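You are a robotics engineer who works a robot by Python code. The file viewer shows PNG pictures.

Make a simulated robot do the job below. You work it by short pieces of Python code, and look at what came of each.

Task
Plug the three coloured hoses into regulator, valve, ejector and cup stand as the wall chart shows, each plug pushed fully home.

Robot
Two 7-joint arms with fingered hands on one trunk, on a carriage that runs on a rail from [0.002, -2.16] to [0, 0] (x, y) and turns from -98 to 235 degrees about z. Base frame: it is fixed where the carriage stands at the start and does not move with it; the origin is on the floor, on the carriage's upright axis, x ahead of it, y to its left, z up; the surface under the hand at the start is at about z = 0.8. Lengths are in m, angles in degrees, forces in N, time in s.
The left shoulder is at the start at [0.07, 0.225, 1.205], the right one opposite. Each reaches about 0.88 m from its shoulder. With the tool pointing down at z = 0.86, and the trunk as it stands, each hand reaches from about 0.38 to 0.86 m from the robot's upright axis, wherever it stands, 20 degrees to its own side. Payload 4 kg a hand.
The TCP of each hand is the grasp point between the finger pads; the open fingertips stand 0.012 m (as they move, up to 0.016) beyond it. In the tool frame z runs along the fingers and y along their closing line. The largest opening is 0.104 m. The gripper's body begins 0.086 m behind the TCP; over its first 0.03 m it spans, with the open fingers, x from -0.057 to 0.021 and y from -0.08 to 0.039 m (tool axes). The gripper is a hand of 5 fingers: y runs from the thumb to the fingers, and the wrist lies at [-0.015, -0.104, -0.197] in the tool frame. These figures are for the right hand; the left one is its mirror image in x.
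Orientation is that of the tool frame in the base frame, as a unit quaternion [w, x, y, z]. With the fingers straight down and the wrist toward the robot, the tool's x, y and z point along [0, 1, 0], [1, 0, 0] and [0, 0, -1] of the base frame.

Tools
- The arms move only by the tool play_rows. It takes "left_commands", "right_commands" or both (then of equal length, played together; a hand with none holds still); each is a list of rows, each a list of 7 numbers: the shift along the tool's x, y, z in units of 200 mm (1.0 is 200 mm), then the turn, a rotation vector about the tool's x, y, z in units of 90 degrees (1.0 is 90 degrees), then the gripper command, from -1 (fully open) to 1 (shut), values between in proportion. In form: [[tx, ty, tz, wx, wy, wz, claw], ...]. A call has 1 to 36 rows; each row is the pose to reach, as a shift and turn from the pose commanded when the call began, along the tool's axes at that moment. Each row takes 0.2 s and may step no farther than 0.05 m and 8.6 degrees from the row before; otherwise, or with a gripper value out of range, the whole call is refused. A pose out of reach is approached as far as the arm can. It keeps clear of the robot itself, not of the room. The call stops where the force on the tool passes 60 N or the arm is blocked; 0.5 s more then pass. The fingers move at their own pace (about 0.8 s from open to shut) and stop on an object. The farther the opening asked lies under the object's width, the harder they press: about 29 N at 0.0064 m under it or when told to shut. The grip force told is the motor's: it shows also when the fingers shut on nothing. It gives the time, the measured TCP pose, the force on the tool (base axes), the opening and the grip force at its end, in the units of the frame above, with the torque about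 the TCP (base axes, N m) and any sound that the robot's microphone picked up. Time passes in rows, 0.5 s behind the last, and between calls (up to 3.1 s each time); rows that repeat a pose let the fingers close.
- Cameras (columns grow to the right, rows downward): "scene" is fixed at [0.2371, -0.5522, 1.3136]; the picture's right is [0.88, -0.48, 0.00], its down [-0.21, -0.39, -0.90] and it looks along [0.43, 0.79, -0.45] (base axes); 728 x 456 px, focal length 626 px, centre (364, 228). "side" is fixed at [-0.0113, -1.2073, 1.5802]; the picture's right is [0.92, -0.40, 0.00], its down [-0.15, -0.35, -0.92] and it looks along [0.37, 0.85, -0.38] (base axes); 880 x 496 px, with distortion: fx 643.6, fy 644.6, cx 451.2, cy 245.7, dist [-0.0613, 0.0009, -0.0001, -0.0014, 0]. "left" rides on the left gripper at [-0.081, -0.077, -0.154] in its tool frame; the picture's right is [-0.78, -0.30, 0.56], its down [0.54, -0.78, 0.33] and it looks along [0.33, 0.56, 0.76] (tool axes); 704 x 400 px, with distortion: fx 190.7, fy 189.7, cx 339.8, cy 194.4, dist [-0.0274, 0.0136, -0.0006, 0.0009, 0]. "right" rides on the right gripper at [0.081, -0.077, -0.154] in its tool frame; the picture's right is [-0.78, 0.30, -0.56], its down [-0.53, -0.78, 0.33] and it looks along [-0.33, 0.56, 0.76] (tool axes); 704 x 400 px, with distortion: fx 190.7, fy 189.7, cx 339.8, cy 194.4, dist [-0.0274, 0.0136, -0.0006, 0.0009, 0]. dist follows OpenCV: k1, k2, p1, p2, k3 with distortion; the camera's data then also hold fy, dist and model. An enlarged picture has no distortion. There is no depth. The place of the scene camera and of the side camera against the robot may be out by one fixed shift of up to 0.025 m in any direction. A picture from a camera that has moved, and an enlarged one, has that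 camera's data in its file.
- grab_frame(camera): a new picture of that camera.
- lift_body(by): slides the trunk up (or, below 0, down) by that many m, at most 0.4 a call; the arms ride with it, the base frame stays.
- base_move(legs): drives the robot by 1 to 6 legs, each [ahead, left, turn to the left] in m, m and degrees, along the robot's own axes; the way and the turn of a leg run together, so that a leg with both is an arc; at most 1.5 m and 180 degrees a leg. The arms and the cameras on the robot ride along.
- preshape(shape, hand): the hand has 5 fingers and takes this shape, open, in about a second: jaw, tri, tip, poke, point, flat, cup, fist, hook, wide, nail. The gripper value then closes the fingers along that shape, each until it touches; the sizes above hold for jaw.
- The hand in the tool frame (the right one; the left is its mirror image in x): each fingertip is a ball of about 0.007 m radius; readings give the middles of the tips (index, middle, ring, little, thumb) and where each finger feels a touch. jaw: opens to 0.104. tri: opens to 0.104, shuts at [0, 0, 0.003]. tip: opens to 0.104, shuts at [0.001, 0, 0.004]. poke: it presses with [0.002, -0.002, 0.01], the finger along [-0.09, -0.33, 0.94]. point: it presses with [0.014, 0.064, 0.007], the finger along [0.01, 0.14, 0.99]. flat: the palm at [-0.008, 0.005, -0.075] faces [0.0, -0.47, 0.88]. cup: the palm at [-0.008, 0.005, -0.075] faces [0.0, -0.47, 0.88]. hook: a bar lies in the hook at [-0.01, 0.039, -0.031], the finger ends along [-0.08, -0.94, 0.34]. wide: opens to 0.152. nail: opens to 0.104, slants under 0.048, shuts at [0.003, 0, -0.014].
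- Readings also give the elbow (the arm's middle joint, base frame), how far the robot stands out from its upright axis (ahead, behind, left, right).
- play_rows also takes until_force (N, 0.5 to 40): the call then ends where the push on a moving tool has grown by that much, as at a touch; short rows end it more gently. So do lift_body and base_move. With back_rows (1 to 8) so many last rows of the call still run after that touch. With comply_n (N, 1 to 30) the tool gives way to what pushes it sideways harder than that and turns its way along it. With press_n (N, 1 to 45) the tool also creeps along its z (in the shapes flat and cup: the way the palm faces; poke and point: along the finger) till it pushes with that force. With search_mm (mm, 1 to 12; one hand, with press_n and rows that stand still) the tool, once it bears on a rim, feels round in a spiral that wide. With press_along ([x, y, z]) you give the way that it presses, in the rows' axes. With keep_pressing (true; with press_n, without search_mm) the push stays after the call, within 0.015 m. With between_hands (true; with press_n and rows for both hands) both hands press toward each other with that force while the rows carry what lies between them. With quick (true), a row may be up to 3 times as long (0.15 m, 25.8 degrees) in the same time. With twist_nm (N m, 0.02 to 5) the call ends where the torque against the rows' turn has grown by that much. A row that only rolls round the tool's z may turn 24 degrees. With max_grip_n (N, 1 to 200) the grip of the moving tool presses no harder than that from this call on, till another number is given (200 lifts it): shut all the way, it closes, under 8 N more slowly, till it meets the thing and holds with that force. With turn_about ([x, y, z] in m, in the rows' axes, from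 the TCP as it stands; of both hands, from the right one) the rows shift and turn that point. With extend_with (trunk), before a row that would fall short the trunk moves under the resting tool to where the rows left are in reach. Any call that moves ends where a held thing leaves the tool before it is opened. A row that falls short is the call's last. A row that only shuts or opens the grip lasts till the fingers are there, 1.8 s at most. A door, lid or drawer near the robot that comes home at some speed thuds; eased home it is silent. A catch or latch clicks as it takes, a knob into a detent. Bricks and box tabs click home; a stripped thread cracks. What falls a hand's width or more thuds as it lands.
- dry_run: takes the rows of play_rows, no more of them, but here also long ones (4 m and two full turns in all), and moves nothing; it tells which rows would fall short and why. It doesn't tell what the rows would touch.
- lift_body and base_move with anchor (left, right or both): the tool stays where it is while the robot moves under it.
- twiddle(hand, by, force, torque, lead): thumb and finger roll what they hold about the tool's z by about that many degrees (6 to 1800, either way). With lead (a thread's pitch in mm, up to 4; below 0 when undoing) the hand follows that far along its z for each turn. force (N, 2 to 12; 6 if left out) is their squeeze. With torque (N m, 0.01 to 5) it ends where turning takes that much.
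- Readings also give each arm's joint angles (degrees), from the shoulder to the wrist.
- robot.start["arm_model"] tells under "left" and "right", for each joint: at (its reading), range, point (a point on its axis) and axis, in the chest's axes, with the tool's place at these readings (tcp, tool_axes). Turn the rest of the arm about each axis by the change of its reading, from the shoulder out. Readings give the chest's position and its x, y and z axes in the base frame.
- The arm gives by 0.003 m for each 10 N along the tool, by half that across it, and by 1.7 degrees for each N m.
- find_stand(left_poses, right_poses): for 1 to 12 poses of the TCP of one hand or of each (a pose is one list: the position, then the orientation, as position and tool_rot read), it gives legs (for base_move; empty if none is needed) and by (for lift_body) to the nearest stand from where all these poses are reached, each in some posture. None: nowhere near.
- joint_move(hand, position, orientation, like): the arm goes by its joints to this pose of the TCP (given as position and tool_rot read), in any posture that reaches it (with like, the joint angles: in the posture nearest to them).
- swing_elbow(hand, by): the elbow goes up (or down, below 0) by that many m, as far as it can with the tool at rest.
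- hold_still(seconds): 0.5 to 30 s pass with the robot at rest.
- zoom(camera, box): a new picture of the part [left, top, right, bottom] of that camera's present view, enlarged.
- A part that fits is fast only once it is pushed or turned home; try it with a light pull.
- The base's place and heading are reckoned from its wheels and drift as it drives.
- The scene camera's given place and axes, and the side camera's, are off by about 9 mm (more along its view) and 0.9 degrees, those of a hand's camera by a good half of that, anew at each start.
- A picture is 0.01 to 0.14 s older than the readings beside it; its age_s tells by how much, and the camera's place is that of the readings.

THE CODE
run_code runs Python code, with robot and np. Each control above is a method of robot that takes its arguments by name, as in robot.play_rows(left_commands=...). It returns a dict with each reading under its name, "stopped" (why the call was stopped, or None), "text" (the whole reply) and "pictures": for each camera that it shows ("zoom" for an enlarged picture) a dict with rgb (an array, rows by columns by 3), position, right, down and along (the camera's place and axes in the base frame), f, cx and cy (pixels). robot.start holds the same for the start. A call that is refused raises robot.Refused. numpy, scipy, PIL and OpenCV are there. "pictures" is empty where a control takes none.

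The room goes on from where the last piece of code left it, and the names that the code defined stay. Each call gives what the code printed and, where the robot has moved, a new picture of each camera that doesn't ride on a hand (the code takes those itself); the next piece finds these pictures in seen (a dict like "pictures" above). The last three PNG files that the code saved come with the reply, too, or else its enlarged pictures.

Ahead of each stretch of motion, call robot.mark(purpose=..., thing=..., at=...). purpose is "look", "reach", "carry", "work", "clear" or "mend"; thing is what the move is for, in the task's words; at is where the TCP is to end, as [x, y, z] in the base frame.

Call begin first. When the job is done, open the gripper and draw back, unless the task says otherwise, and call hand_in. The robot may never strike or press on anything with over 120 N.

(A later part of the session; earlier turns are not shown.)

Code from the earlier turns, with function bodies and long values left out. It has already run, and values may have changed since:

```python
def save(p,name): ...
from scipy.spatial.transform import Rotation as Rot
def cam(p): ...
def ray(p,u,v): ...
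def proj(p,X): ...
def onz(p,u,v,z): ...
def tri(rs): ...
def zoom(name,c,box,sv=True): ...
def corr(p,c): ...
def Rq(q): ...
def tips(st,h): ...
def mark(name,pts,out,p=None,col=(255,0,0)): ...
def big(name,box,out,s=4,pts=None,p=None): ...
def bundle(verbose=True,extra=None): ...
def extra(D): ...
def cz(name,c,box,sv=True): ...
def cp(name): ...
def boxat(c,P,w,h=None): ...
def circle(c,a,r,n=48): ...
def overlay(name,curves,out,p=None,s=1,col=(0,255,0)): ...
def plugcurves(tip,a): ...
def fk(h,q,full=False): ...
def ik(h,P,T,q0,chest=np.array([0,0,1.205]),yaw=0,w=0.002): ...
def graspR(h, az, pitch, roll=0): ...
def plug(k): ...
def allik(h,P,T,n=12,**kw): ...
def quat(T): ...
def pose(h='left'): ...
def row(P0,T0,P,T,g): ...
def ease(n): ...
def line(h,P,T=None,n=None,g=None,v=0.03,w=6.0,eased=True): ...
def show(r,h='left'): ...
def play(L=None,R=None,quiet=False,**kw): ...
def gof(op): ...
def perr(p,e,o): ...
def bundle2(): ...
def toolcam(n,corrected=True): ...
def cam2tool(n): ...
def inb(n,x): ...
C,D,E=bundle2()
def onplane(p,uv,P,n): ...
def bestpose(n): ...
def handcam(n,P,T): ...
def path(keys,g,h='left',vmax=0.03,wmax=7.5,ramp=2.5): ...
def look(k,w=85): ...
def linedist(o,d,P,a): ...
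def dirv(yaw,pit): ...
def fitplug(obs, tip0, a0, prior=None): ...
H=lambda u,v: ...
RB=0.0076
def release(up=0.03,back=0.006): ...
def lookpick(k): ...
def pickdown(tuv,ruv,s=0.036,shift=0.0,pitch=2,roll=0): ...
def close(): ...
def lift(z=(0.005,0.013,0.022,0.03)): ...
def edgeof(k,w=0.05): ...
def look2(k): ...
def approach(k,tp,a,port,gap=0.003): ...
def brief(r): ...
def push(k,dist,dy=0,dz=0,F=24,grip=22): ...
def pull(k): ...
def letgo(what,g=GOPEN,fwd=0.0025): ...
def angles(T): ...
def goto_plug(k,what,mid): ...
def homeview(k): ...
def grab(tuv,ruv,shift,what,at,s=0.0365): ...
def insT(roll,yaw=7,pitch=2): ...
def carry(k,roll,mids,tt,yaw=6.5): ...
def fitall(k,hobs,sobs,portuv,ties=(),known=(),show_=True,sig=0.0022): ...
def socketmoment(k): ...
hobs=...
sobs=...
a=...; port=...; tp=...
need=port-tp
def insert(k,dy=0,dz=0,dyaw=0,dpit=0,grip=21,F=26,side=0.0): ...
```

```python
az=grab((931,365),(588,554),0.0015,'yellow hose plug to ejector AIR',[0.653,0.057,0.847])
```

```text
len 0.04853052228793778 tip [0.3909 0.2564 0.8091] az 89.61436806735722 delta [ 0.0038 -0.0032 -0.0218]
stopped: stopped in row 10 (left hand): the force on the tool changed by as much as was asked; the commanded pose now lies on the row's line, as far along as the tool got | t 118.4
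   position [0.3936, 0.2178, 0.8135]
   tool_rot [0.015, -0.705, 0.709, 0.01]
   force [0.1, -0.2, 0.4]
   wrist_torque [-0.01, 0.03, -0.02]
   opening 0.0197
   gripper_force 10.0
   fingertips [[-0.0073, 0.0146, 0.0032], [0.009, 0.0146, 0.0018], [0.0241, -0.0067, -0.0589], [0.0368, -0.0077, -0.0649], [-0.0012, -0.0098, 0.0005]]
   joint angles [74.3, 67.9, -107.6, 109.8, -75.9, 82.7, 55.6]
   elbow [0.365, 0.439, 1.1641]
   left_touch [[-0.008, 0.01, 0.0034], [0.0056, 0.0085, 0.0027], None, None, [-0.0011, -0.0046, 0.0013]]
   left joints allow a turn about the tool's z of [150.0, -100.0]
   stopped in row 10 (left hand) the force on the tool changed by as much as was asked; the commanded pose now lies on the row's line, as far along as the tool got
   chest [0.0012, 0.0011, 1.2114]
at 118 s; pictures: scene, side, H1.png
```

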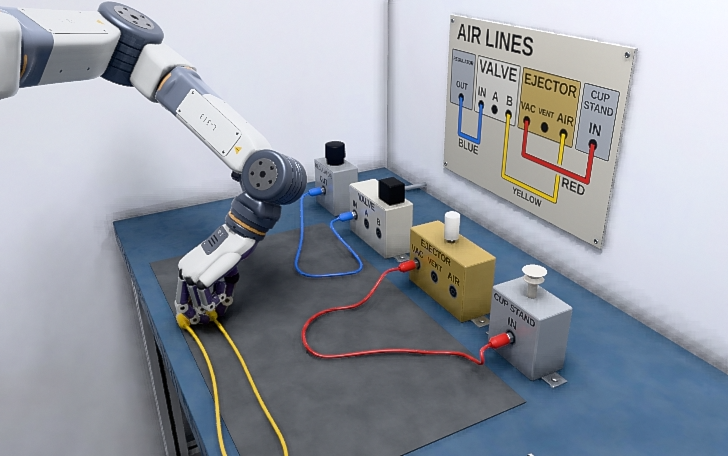

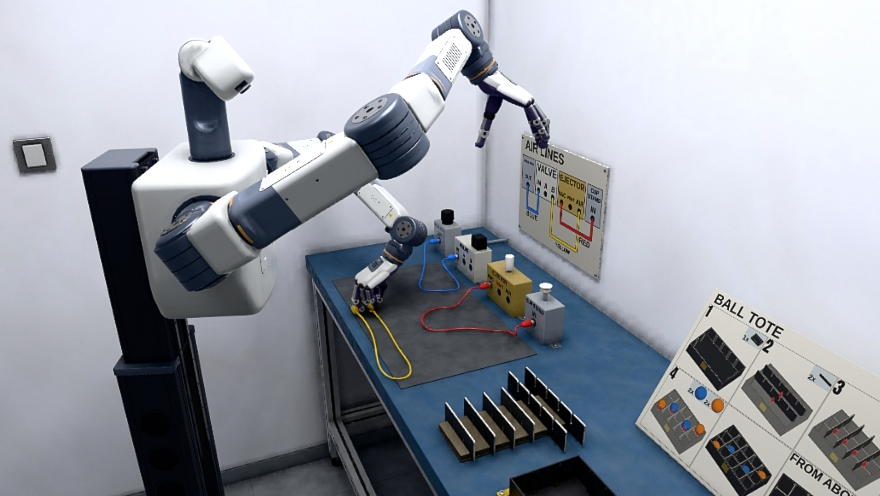

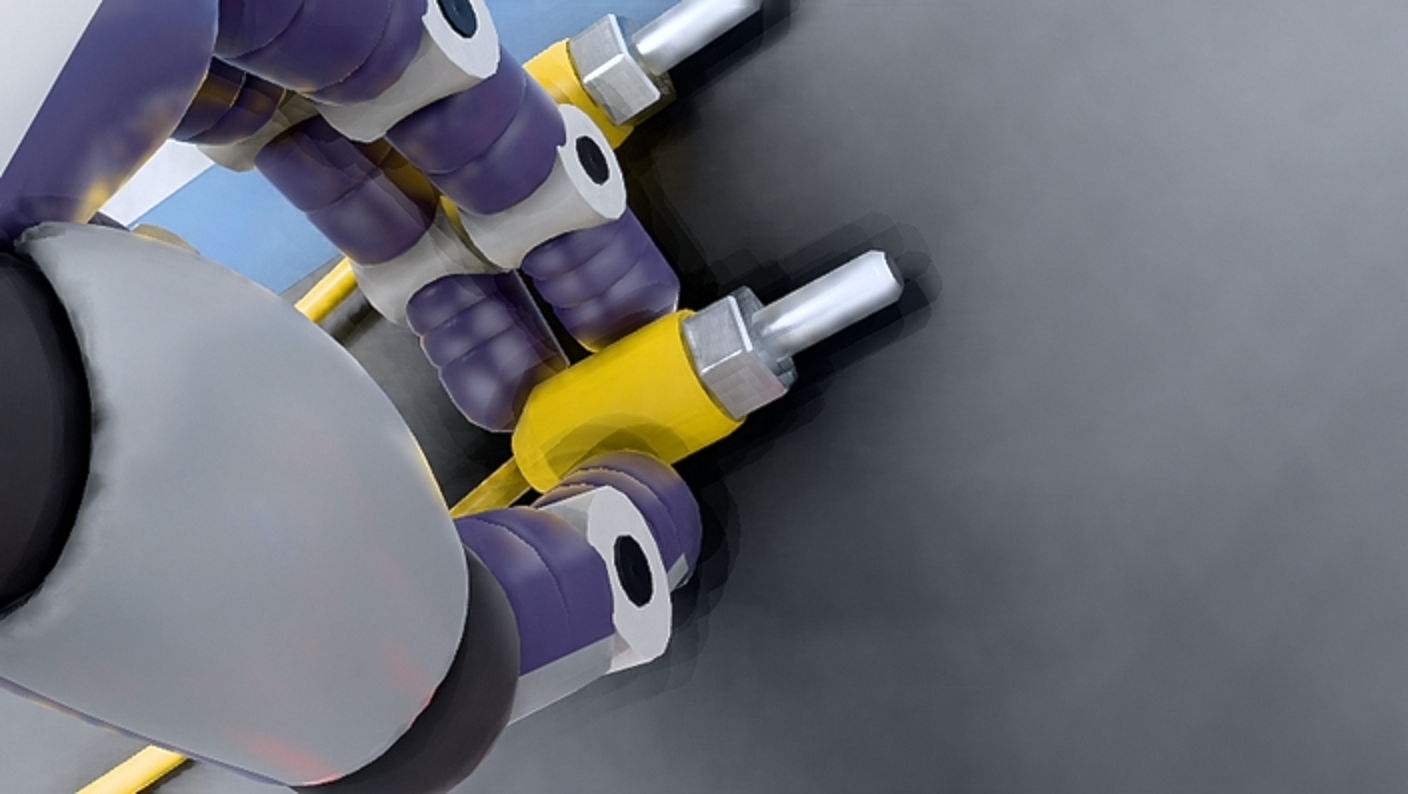

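```python
r=play([[0,0,0,0,0,0,1.0]]*2,max_grip_n=10)
tch=r['left_touch']
if all(tch[i] is not None and tch[i][2]<0.0065 for i in (0,1,4)):
    robot.mark(purpose='carry',thing='yellow hose plug to ejector AIR',at=[0.653,0.057,0.847]); r=lift()
else:
    cz('H1','left',[315,175,395,260]); overlay('H1',[],'H1.png',s=2)
```

```text
stopped: None | t 119.3
   position [0.3934, 0.2178, 0.8139]
   tool_rot [0.015, -0.705, 0.709, 0.01]
   force [0.6, -0.4, 0.8]
   wrist_torque [0.0, 0.0, 0.0]
   opening 0.0169
   gripper_force 6.5
   fingertips [[-0.0082, 0.0143, 0.0028], [0.0088, 0.0143, 0.0027], [0.0248, -0.0054, -0.0649], [0.0368, -0.0062, -0.0697], [0.0004, -0.0108, 0.0019]]
   joint angles [74.3, 67.9, -107.5, 109.8, -75.9, 82.8, 55.7]
   elbow [0.365, 0.439, 1.1641]
   left_mean force [0.04, -0.04, 0.88]
   left_touch [[-0.0076, 0.0088, 0.0046], [0.0062, 0.0088, 0.0044], None, None, [-0.0005, -0.0052, 0.0028]]
   right_mean force [0.13, 0.11, 0.14]
   left joints allow a turn about the tool's z of [150.0, -100.0]
   chest [0.0011, 0.0011, 1.2114]
stopped: None | t 120.6
   position [0.3939, 0.2202, 0.8419]
   tool_rot [0.015, -0.705, 0.709, 0.01]
   force [-1.0, 0.2, 0.6]
   wrist_torque [0.0, 0.01, 0.03]
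   opening 0.0164
   gripper_force 7.3
   fingertips [[-0.0082, 0.0143, 0.0028], [0.0096, 0.0126, 0.0034], [0.0248, -0.0054, -0.0649], [0.0373, -0.0051, -0.0701], [0.0004, -0.0108, 0.0019]]
   joint angles [76.8, 70.2, -105.7, 112.8, -74.3, 86.3, 57.1]
   elbow [0.3493, 0.4496, 1.1761]
   left_touch [[-0.0084, 0.0091, 0.0036], [0.0064, 0.0081, 0.0042], None, None, [-0.0005, -0.0048, 0.0029]]
   left joints allow a turn about the tool's z of [140.0, -120.0]
   chest [0.0012, 0.0012, 1.2114]
at 121 s; pictures: scene, side, H2.png
```

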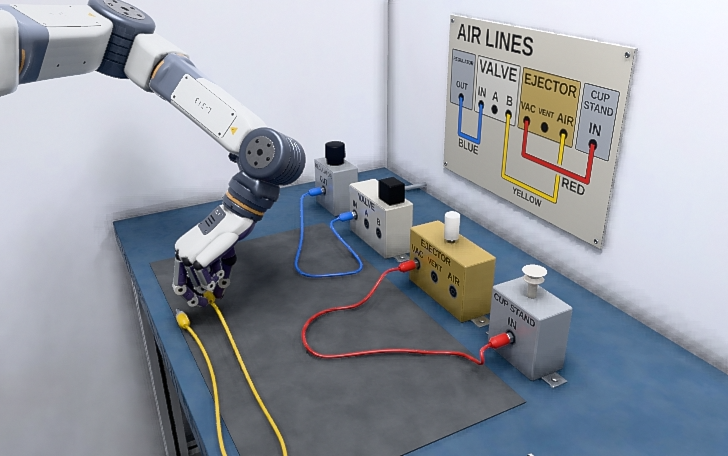

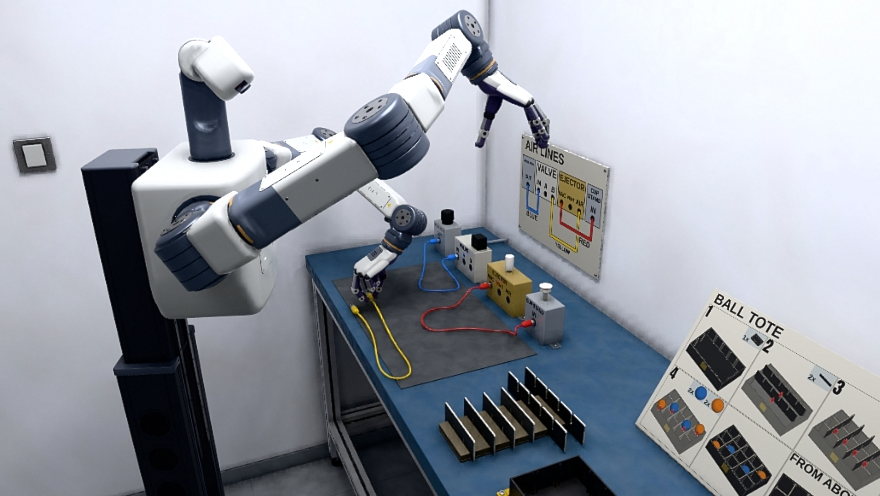

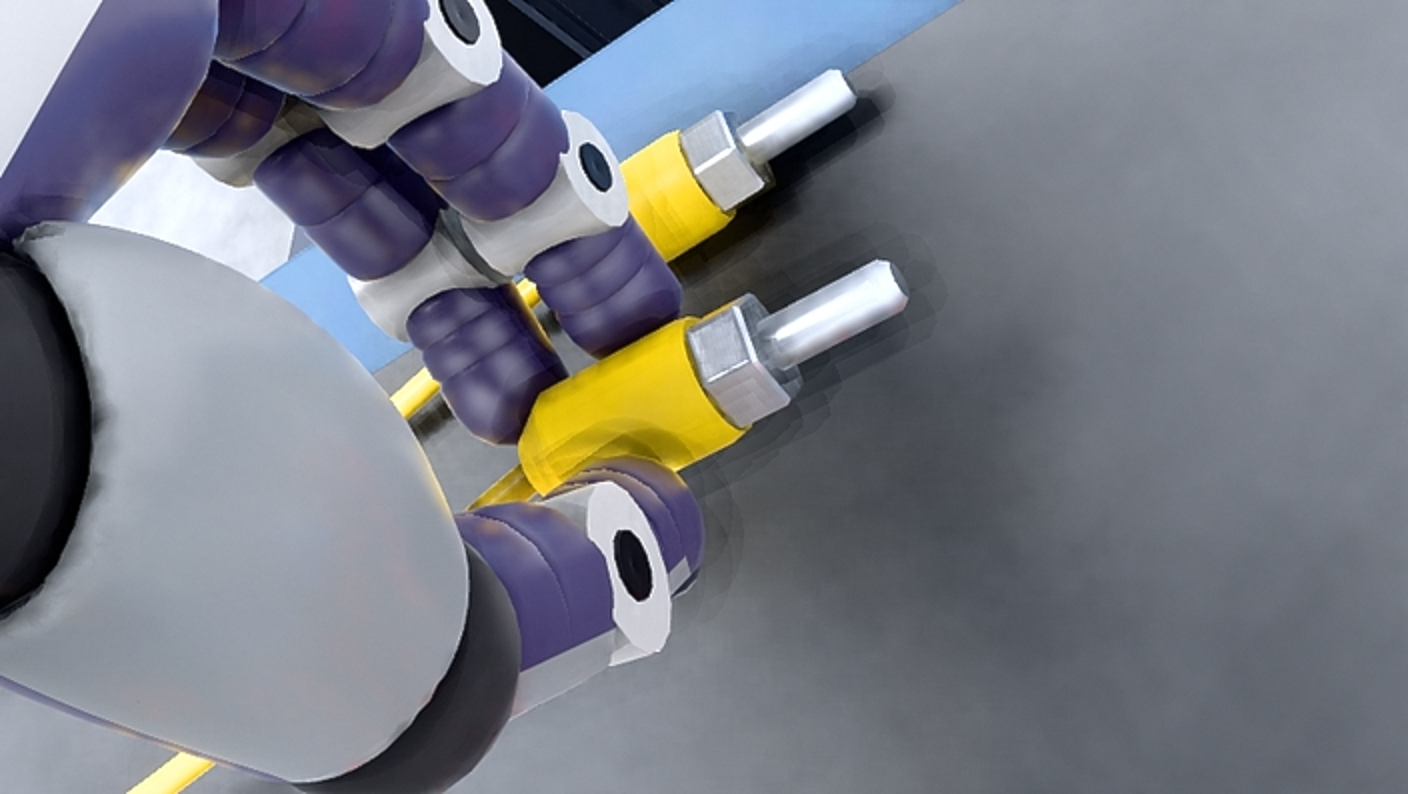

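```python
carry('AIR',-15,[(0.45,[0.525,0.125,0.875],0.48),(0.84,[0.63,0.063,0.855],0.9)],np.array([-0.037,-0.0005,0.005]),yaw=4.0)
cz('S9','scene',[395,205,535,330])
```

```text
14 every row is in reach
stopped: None | t 123.9
   position [0.6547, 0.0553, 0.8464]
   tool_rot [0.01, -0.039, 0.991, -0.13]
   force [0.1, 0.0, -0.3]
   wrist_torque [-0.03, 0.0, 0.0]
   opening 0.0113
   gripper_force 7.2
   fingertips [[-0.0079, 0.0134, 0.0038], [0.009, 0.0127, 0.004], [0.0248, -0.0054, -0.0649], [0.0373, -0.0051, -0.0701], [0.0004, -0.0108, 0.0019]]
   joint angles [83.7, 31.5, -105.3, 72.0, -99.4, 90.4, -24.6]
   elbow [0.4681, 0.2509, 1.1726]
   left_touch [[-0.0079, 0.0083, 0.0051], [0.0063, 0.0079, 0.0055], None, None, [0.0002, -0.0059, 0.0047]]
   left joints allow a turn about the tool's z of [190.0, -210.0]
   chest [0.0002, 0.0006, 1.2077]
[0.6535 0.0556 0.8456]
best [0.6543 0.0561 0.8465]
at 124 s; pictures: scene, side, S6.png, H3.png, S9.png
```

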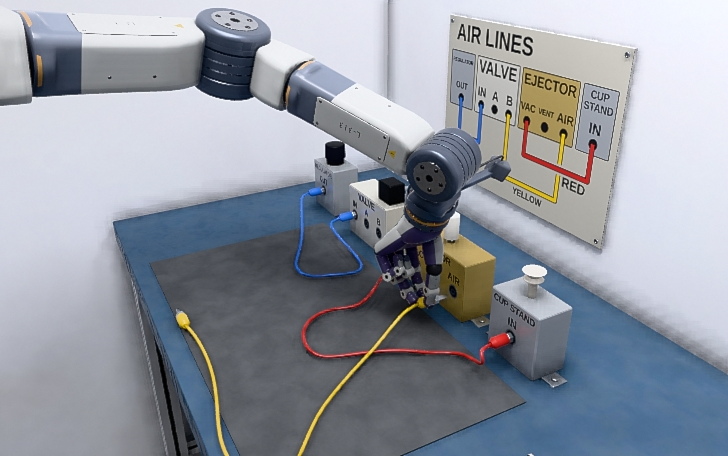

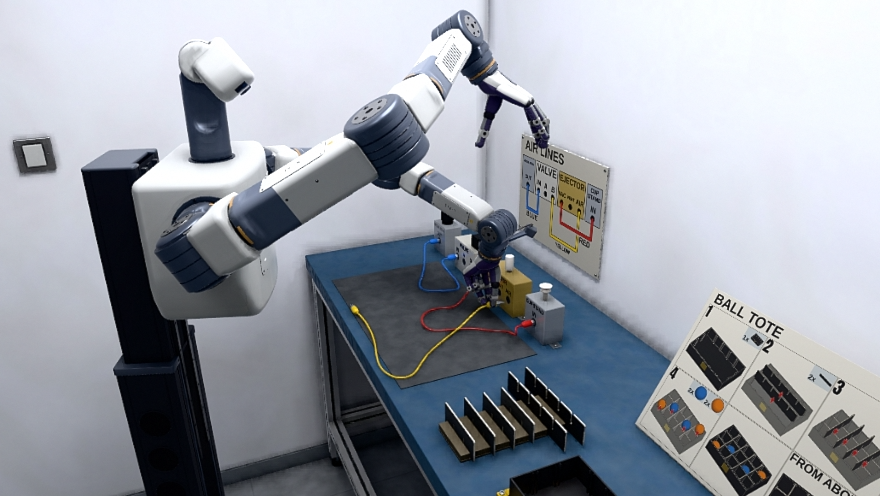

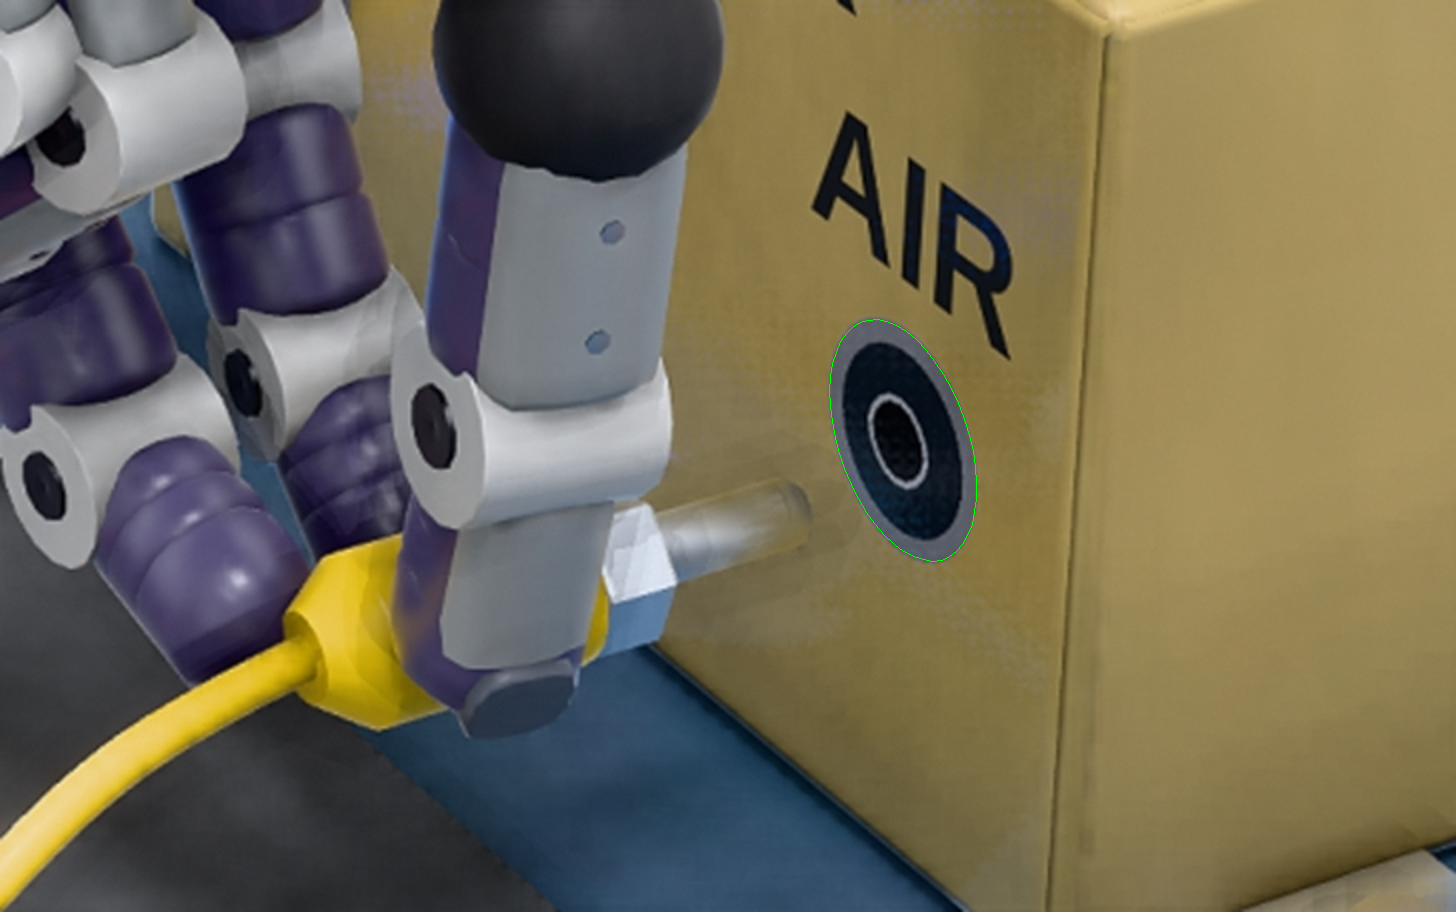

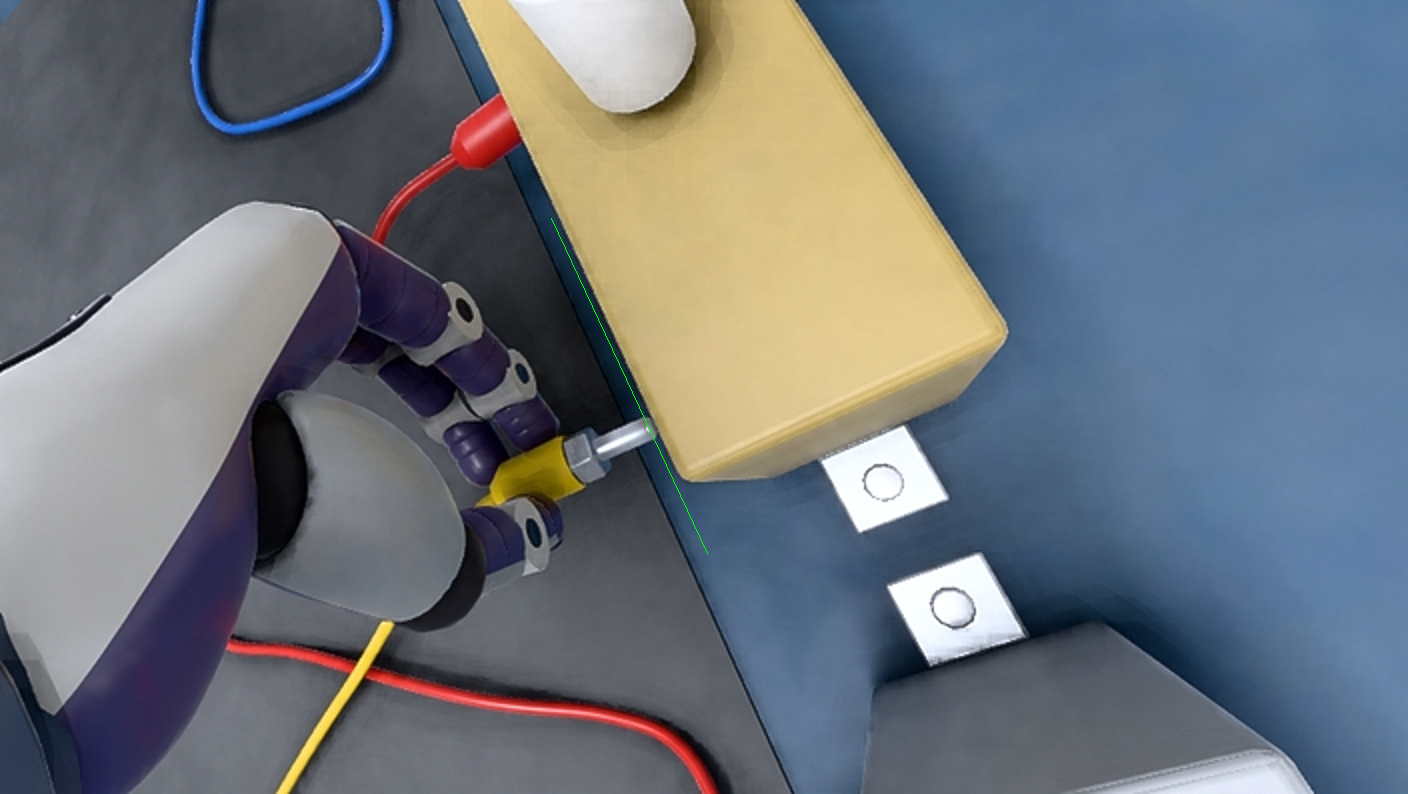

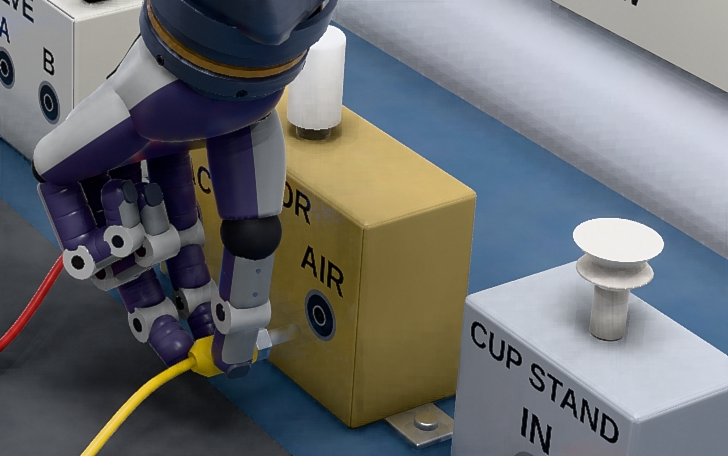

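View /workdir/runs/start0/H1.png

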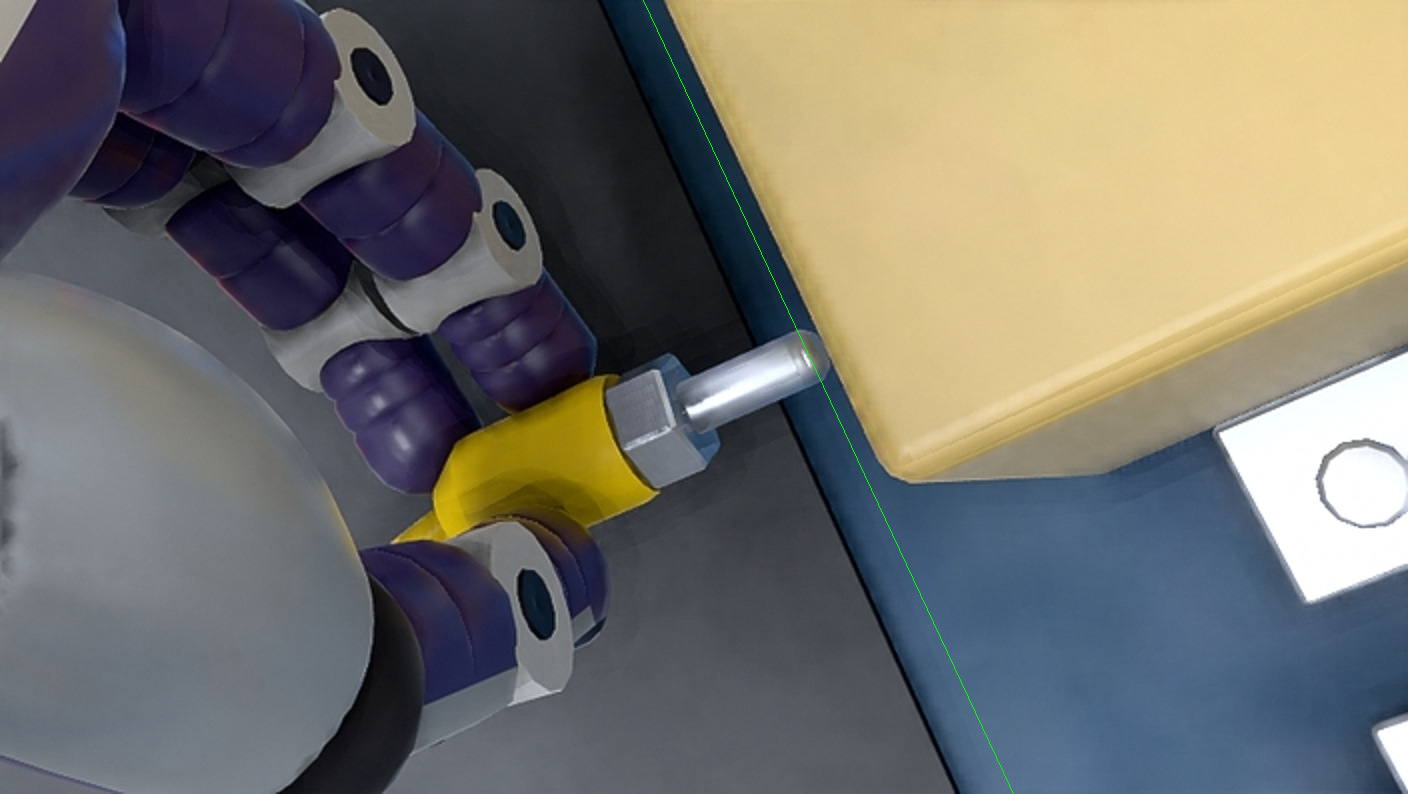

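```python
hobs=[((822,353),'c',0),((693,405),'c',0.016),((785,336),'e',.003),((805,388),'e',.003),((695,376),'e',.003),((715,427),'e',.003),((590,378),'e',RB),((480,430),'e',RB),((640,502),'e',RB)]
sobs=[((797,510),'c',0),((680,505),'e',.003),((690,578),'e',.003),((760,482),'e',.003),((780,552),'e',.003),((303,659),'c',0.048),((370,542),'e',RB),((410,721),'e',RB)]
tp,a,port=fitall('AIR',hobs,sobs,(899,440),ties=[('H1',(900,474),'S6',(1112,28),0.0007)])
need=port-tp
if abs(need[1])<0.005 and abs(need[2])<0.005:
    robot.mark(purpose='work',thing='yellow hose plug into ejector AIR',at=[0.684,0.057,0.848])
    approach('AIR',tp,a,port)
```

```text
resid [-0.8 -0.5 -0.2 -0.8  0.5  0.3  0.4 -0.7 -0.2 -0.4 -0.1 -0.2 -0.2 -0.3 -0.8 -1.6 -0.2  0.3  0.2  0.3 -0.3 -0.   0.1 -0.3  0.  -0.2 -0.6 -0.5  0.2 -0.  -0.1
  1. ]
ties [array([0.7043, 0.0333, 0.8928])]
tip [0.6907 0.0534 0.8405] yaw -2.39674711599809 pitch 0.831753049976508 off [-0.0018 -0.0012 -0.0002] port [0.7036 0.0571 0.8413] need [0.0129 0.0037 0.0008] tool [-0.038  -0.0027  0.0071]
stopped: None | t 124.8
   position [0.6637, 0.0558, 0.8486]
   tool_rot [0.006, -0.058, 0.99, -0.129]
   force [0.3, -0.7, -0.2]
   wrist_torque [0.02, 0.0, -0.01]
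   opening 0.0118
   gripper_force 7.7
   fingertips [[-0.0079, 0.0134, 0.0038], [0.0088, 0.0125, 0.0032], [0.0248, -0.0054, -0.0649], [0.0373, -0.0051, -0.0701], [0.0004, -0.0108, 0.0019]]
   joint angles [83.5, 30.1, -104.8, 67.8, -98.1, 91.1, -25.7]
   elbow [0.4696, 0.2446, 1.1679]
   left_touch [[-0.0079, 0.0087, 0.0057], [0.0058, 0.0087, 0.0034], None, None, [-0.0002, -0.0057, 0.0053]]
   left joints allow a turn about the tool's z of [190.0, -210.0]
   chest [0.0003, 0.0004, 1.2077]
campose [0.6635 0.0568 0.8472]
expected tip px [[869.8559 449.2477]] px per mm x,y,z [array([ 9.7238, -3.0855]), array([-6.9321, -5.456 ]), array([  0.5794, -10.13  ])]
at 125 s; pictures: scene, side, S6.png, H1.png
```

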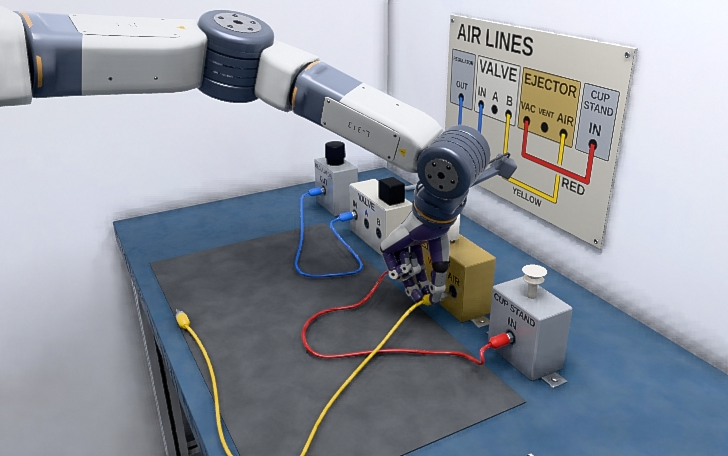

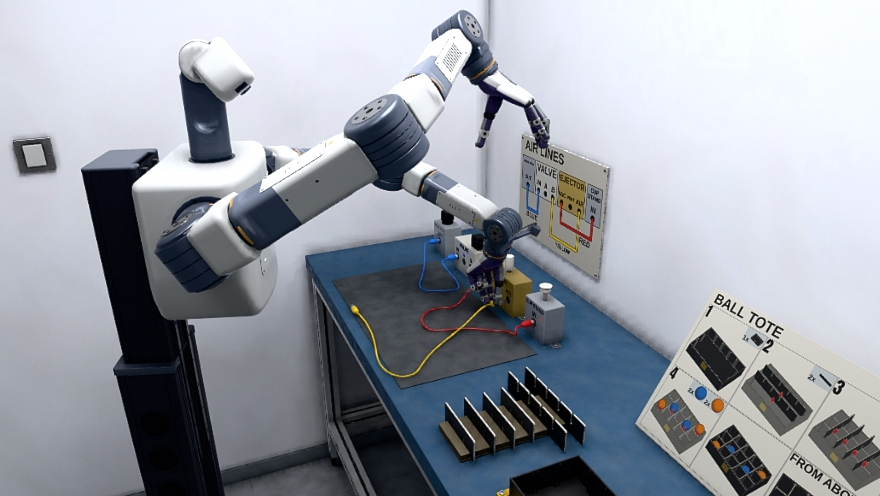

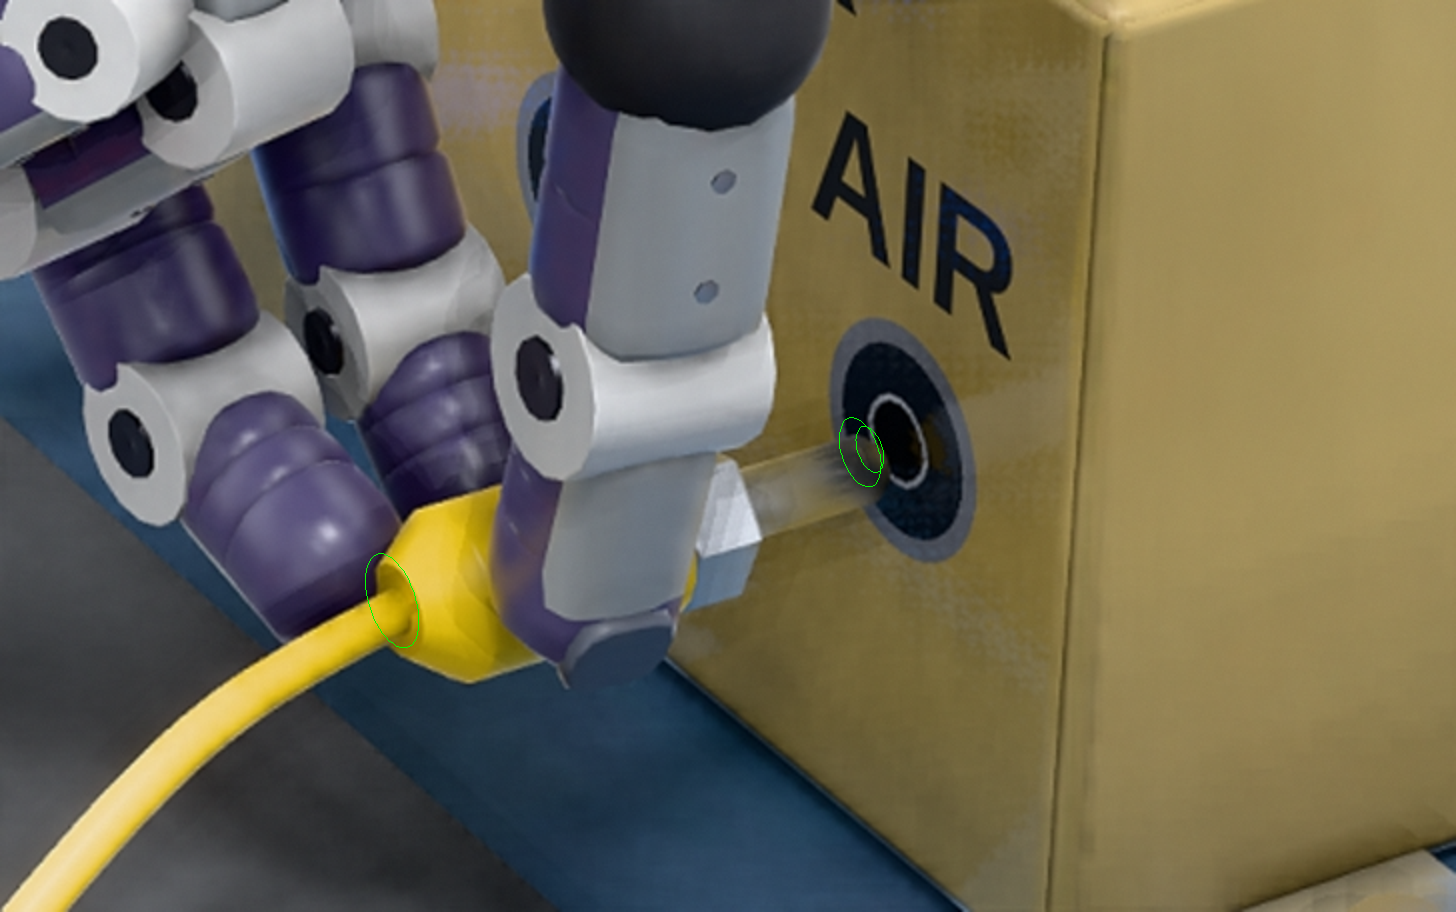

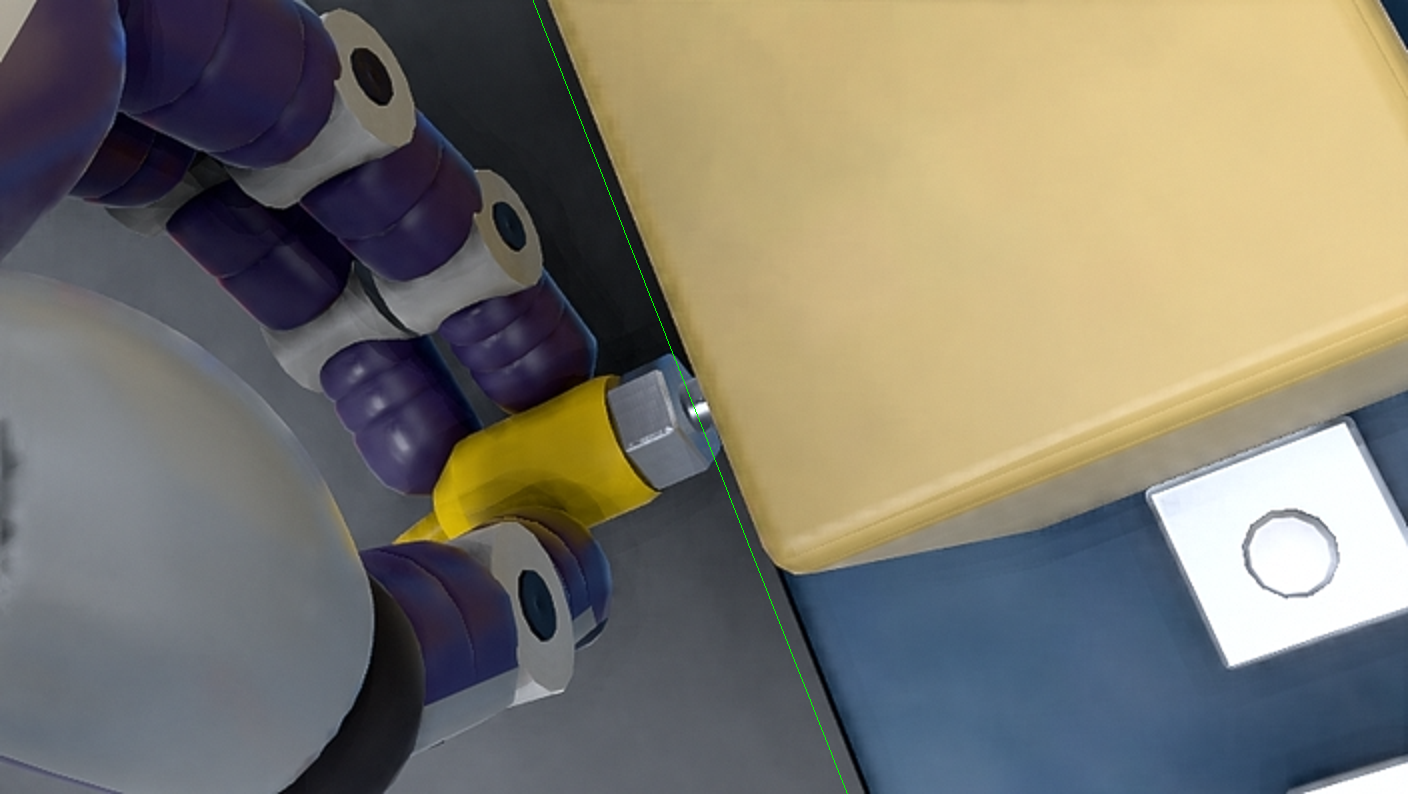

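```python
sobs=[((876,463),'c',0),((765,460),'e',.003),((775,533),'e',.003),((397,609),'c',0.048),((460,494),'e',RB),((500,674),'e',RB)]
tp,a,port=fitall('AIR',hobs,sobs,(899,440),ties=[('H1',(779,566),'S6',(1112,28),0.0007)],show_=False)
need=port-tp
if abs(need[1])<0.002 and abs(need[2])<0.002:
    insert('AIR',dy=need[1],dz=need[2],grip=20,side=0.001)
```

```text
resid [-0.5 -0.2 -0.3 -0.7  0.5  0.3  0.4 -0.7 -0.3 -0.3 -0.2 -0.2 -0.2 -0.3 -1.  -1.5  0.2 -0.1  0.1  0.   0.2 -0.   0.1  0.1 -0.3 -0.3  0.1  0.1 -0.   1.1]
ties [array([0.7043, 0.0333, 0.8928])]
tip [0.7005 0.0559 0.8405] yaw -0.17337291430294818 pitch -0.7579944218641151 off [-0.0012 -0.0005 -0.0004] port [0.7036 0.0571 0.8413] need [0.0032 0.0013 0.0007] tool [-0.0378 -0.0025  0.0077]
stopped: stopped in row 8 (left hand): the force on the tool changed by as much as was asked; the commanded pose now lies on the row's line, as far along as the tool got | pos [0.6713, 0.0567, 0.8491] F [-1.8, 0.7, 0.0] grip 8.2 heard None touch [[-0.0081, 0.0082, 0.0064], [0.0067, 0.0077, 0.0045], None, None, [-0.0009, -0.0053, 0.0043]]
went 0.007600000000000051
stopped: None | pos [0.6876, 0.0566, 0.8495] F [-25.2, 3.9, 2.6] grip 20.2 heard snap touch [[-0.0072, 0.009, 0.0042], [0.0087, 0.01, 0.0049], None, None, [0.003, -0.0043, 0.0042]]
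[[-0.0079, 0.0134, 0.0038], [0.011, 0.0134, 0.0039], [0.0248, -0.0054, -0.0649], [0.0373, -0.0051, -0.0701], [0.0039, -0.008, 0.0005]] [0.0323 0.1214 0.0611]
stopped: None | pos [0.6832, 0.057, 0.8496] F [3.4, 1.6, 1.3] grip 20.0 heard None touch [[-0.0086, 0.0097, 0.0063], [0.007, 0.008, 0.0064], None, None, [0.0002, -0.0041, 0.0044]]
at 131 s; pictures: scene, side, S8.png, S6.png
```

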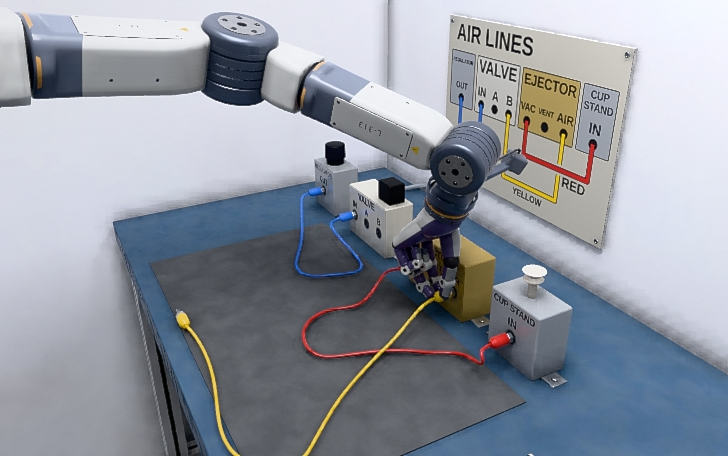

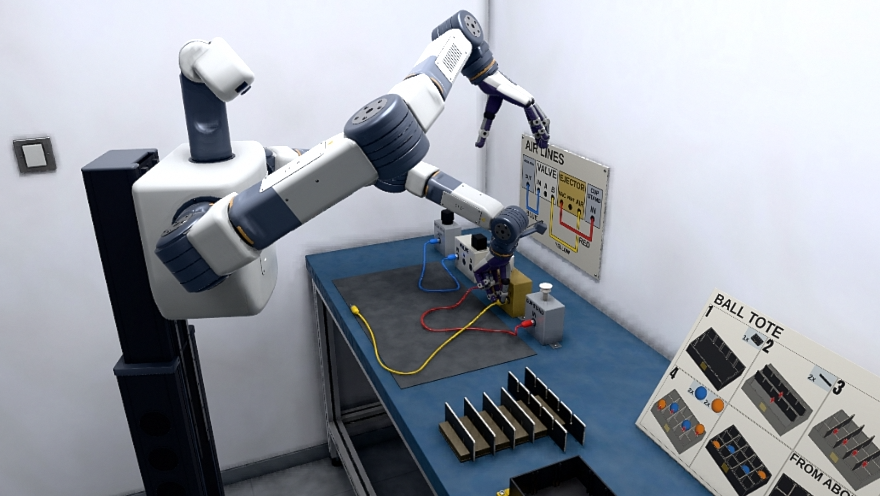

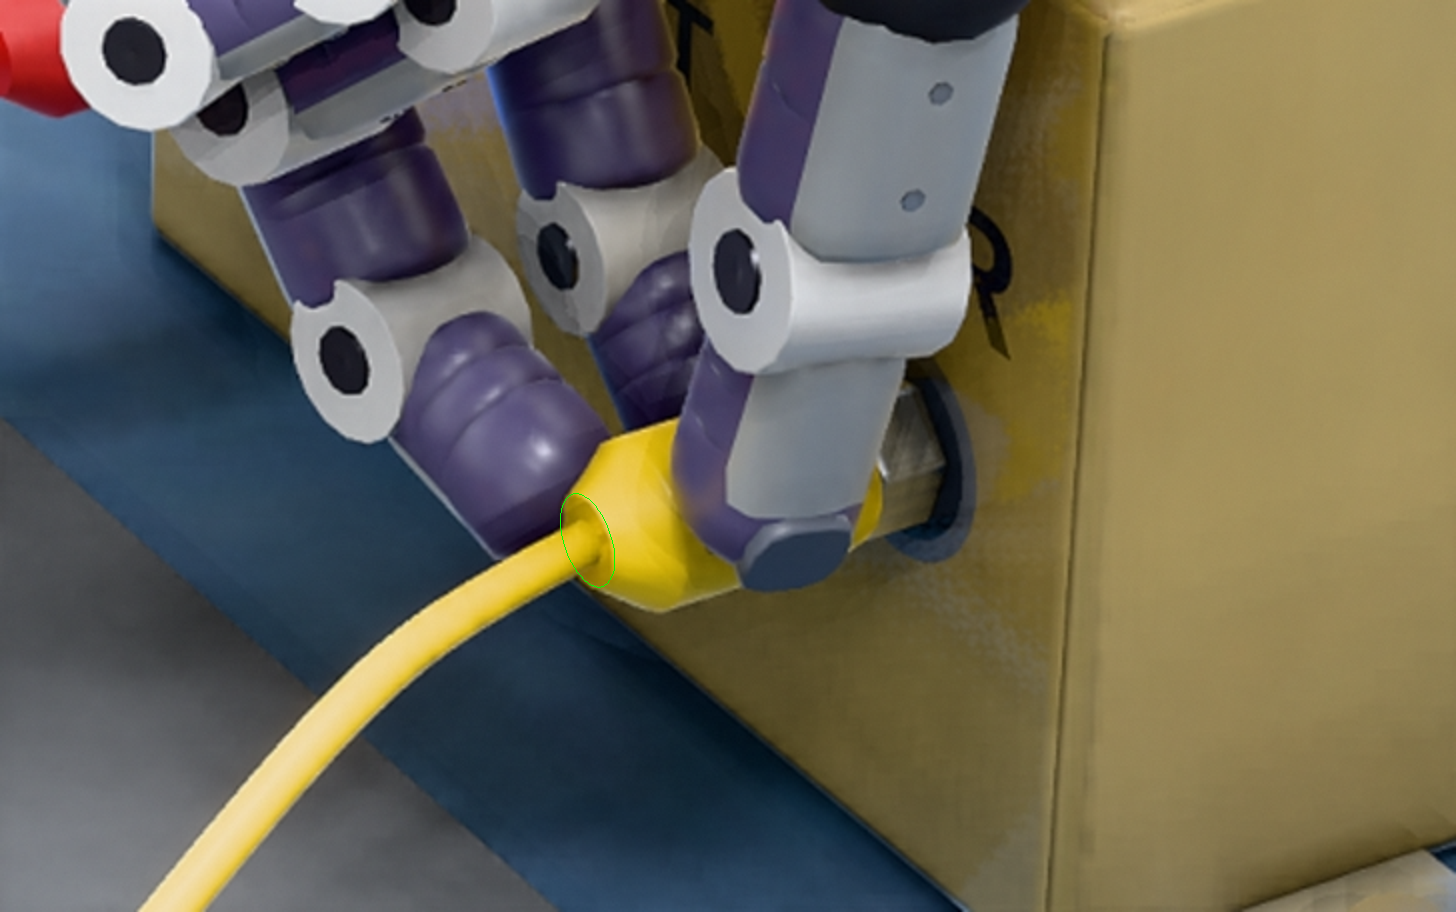

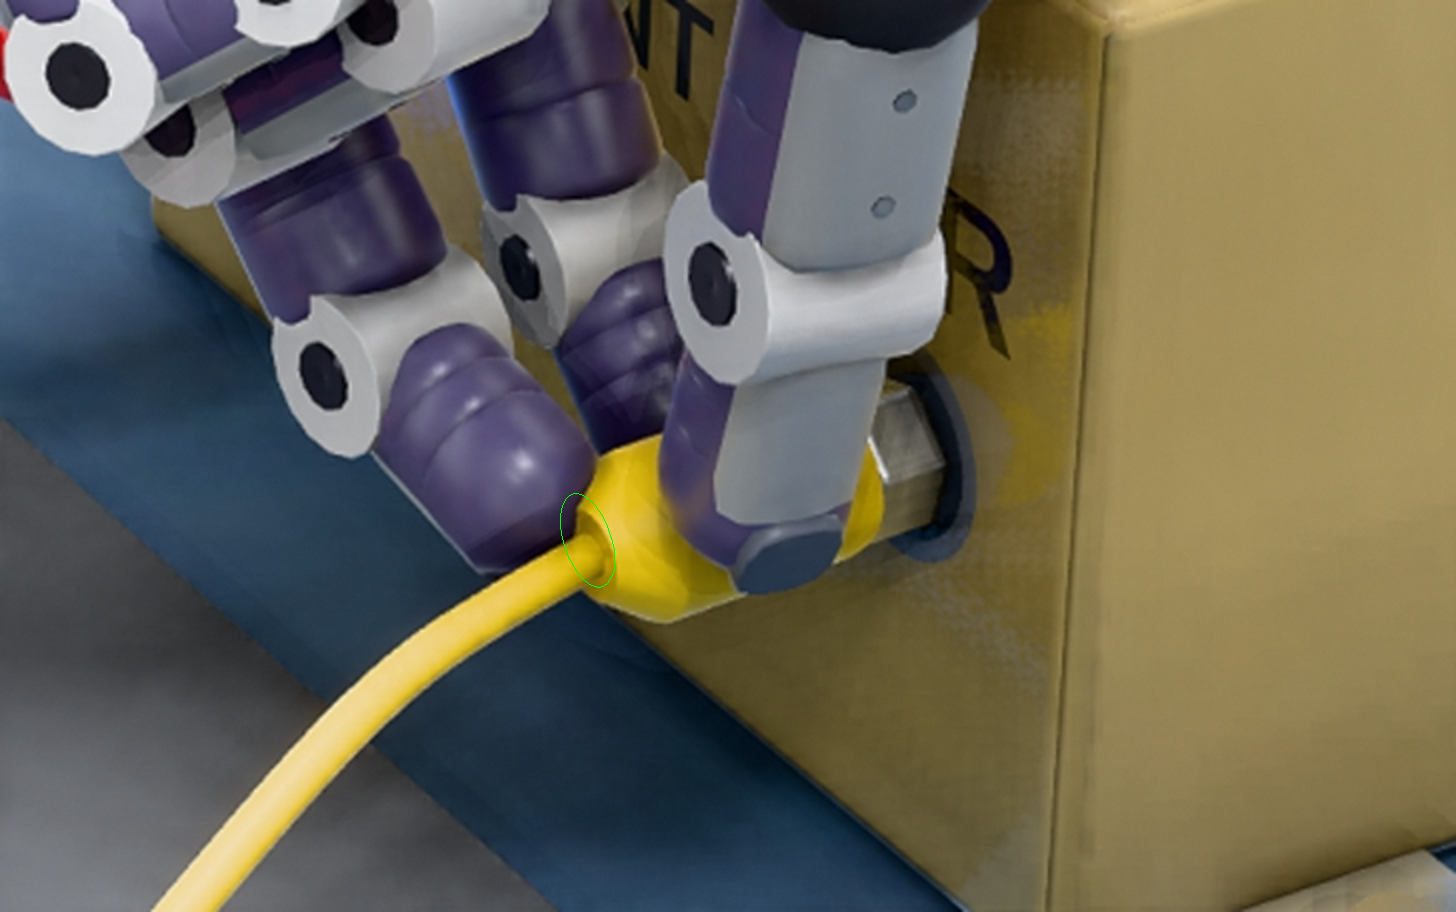

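```python
cz('S7','scene',boxat('scene',(D['y2t']+D['y2r'])/2,90)); overlay('S7',plugcurves(*plug('y2')[:2]),'S7.png')
letgo('yellow hose plug in ejector AIR',fwd=0.001)
goto_plug('y2','second yellow hose plug',[0.52,0.13,0.89]); homeview('AIR')
```

```text
None 0.0221 [0.2, 0.3, 0.3] None
15 every row is in reach
stopped: None | t 136.4
   position [0.3506, 0.2217, 0.8296]
   tool_rot [0.011, -0.706, 0.708, 0.013]
   force [0.3, 0.8, -0.5]
   wrist_torque [0.03, -0.01, -0.01]
   opening 0.0221
   gripper_force 0.1
   fingertips [[-0.0095, 0.0185, 0.0043], [0.0091, 0.0183, 0.0038], [0.0253, -0.0071, -0.0553], [0.0366, -0.0082, -0.0619], [-0.0001, -0.0185, 0.003]]
   joint angles [71.0, 73.1, -104.2, 119.2, -78.2, 83.0, 60.7]
   elbow [0.3377, 0.4652, 1.1671]
   left joints allow a turn about the tool's z of [120.0, -100.0]
   chest [0.0004, 0.0004, 1.2107]
[0.35   0.2208 0.831 ]
best [0.3511 0.2218 0.8301]
at 136 s; pictures: scene, side, S7.png, H1.png, S6.png
```

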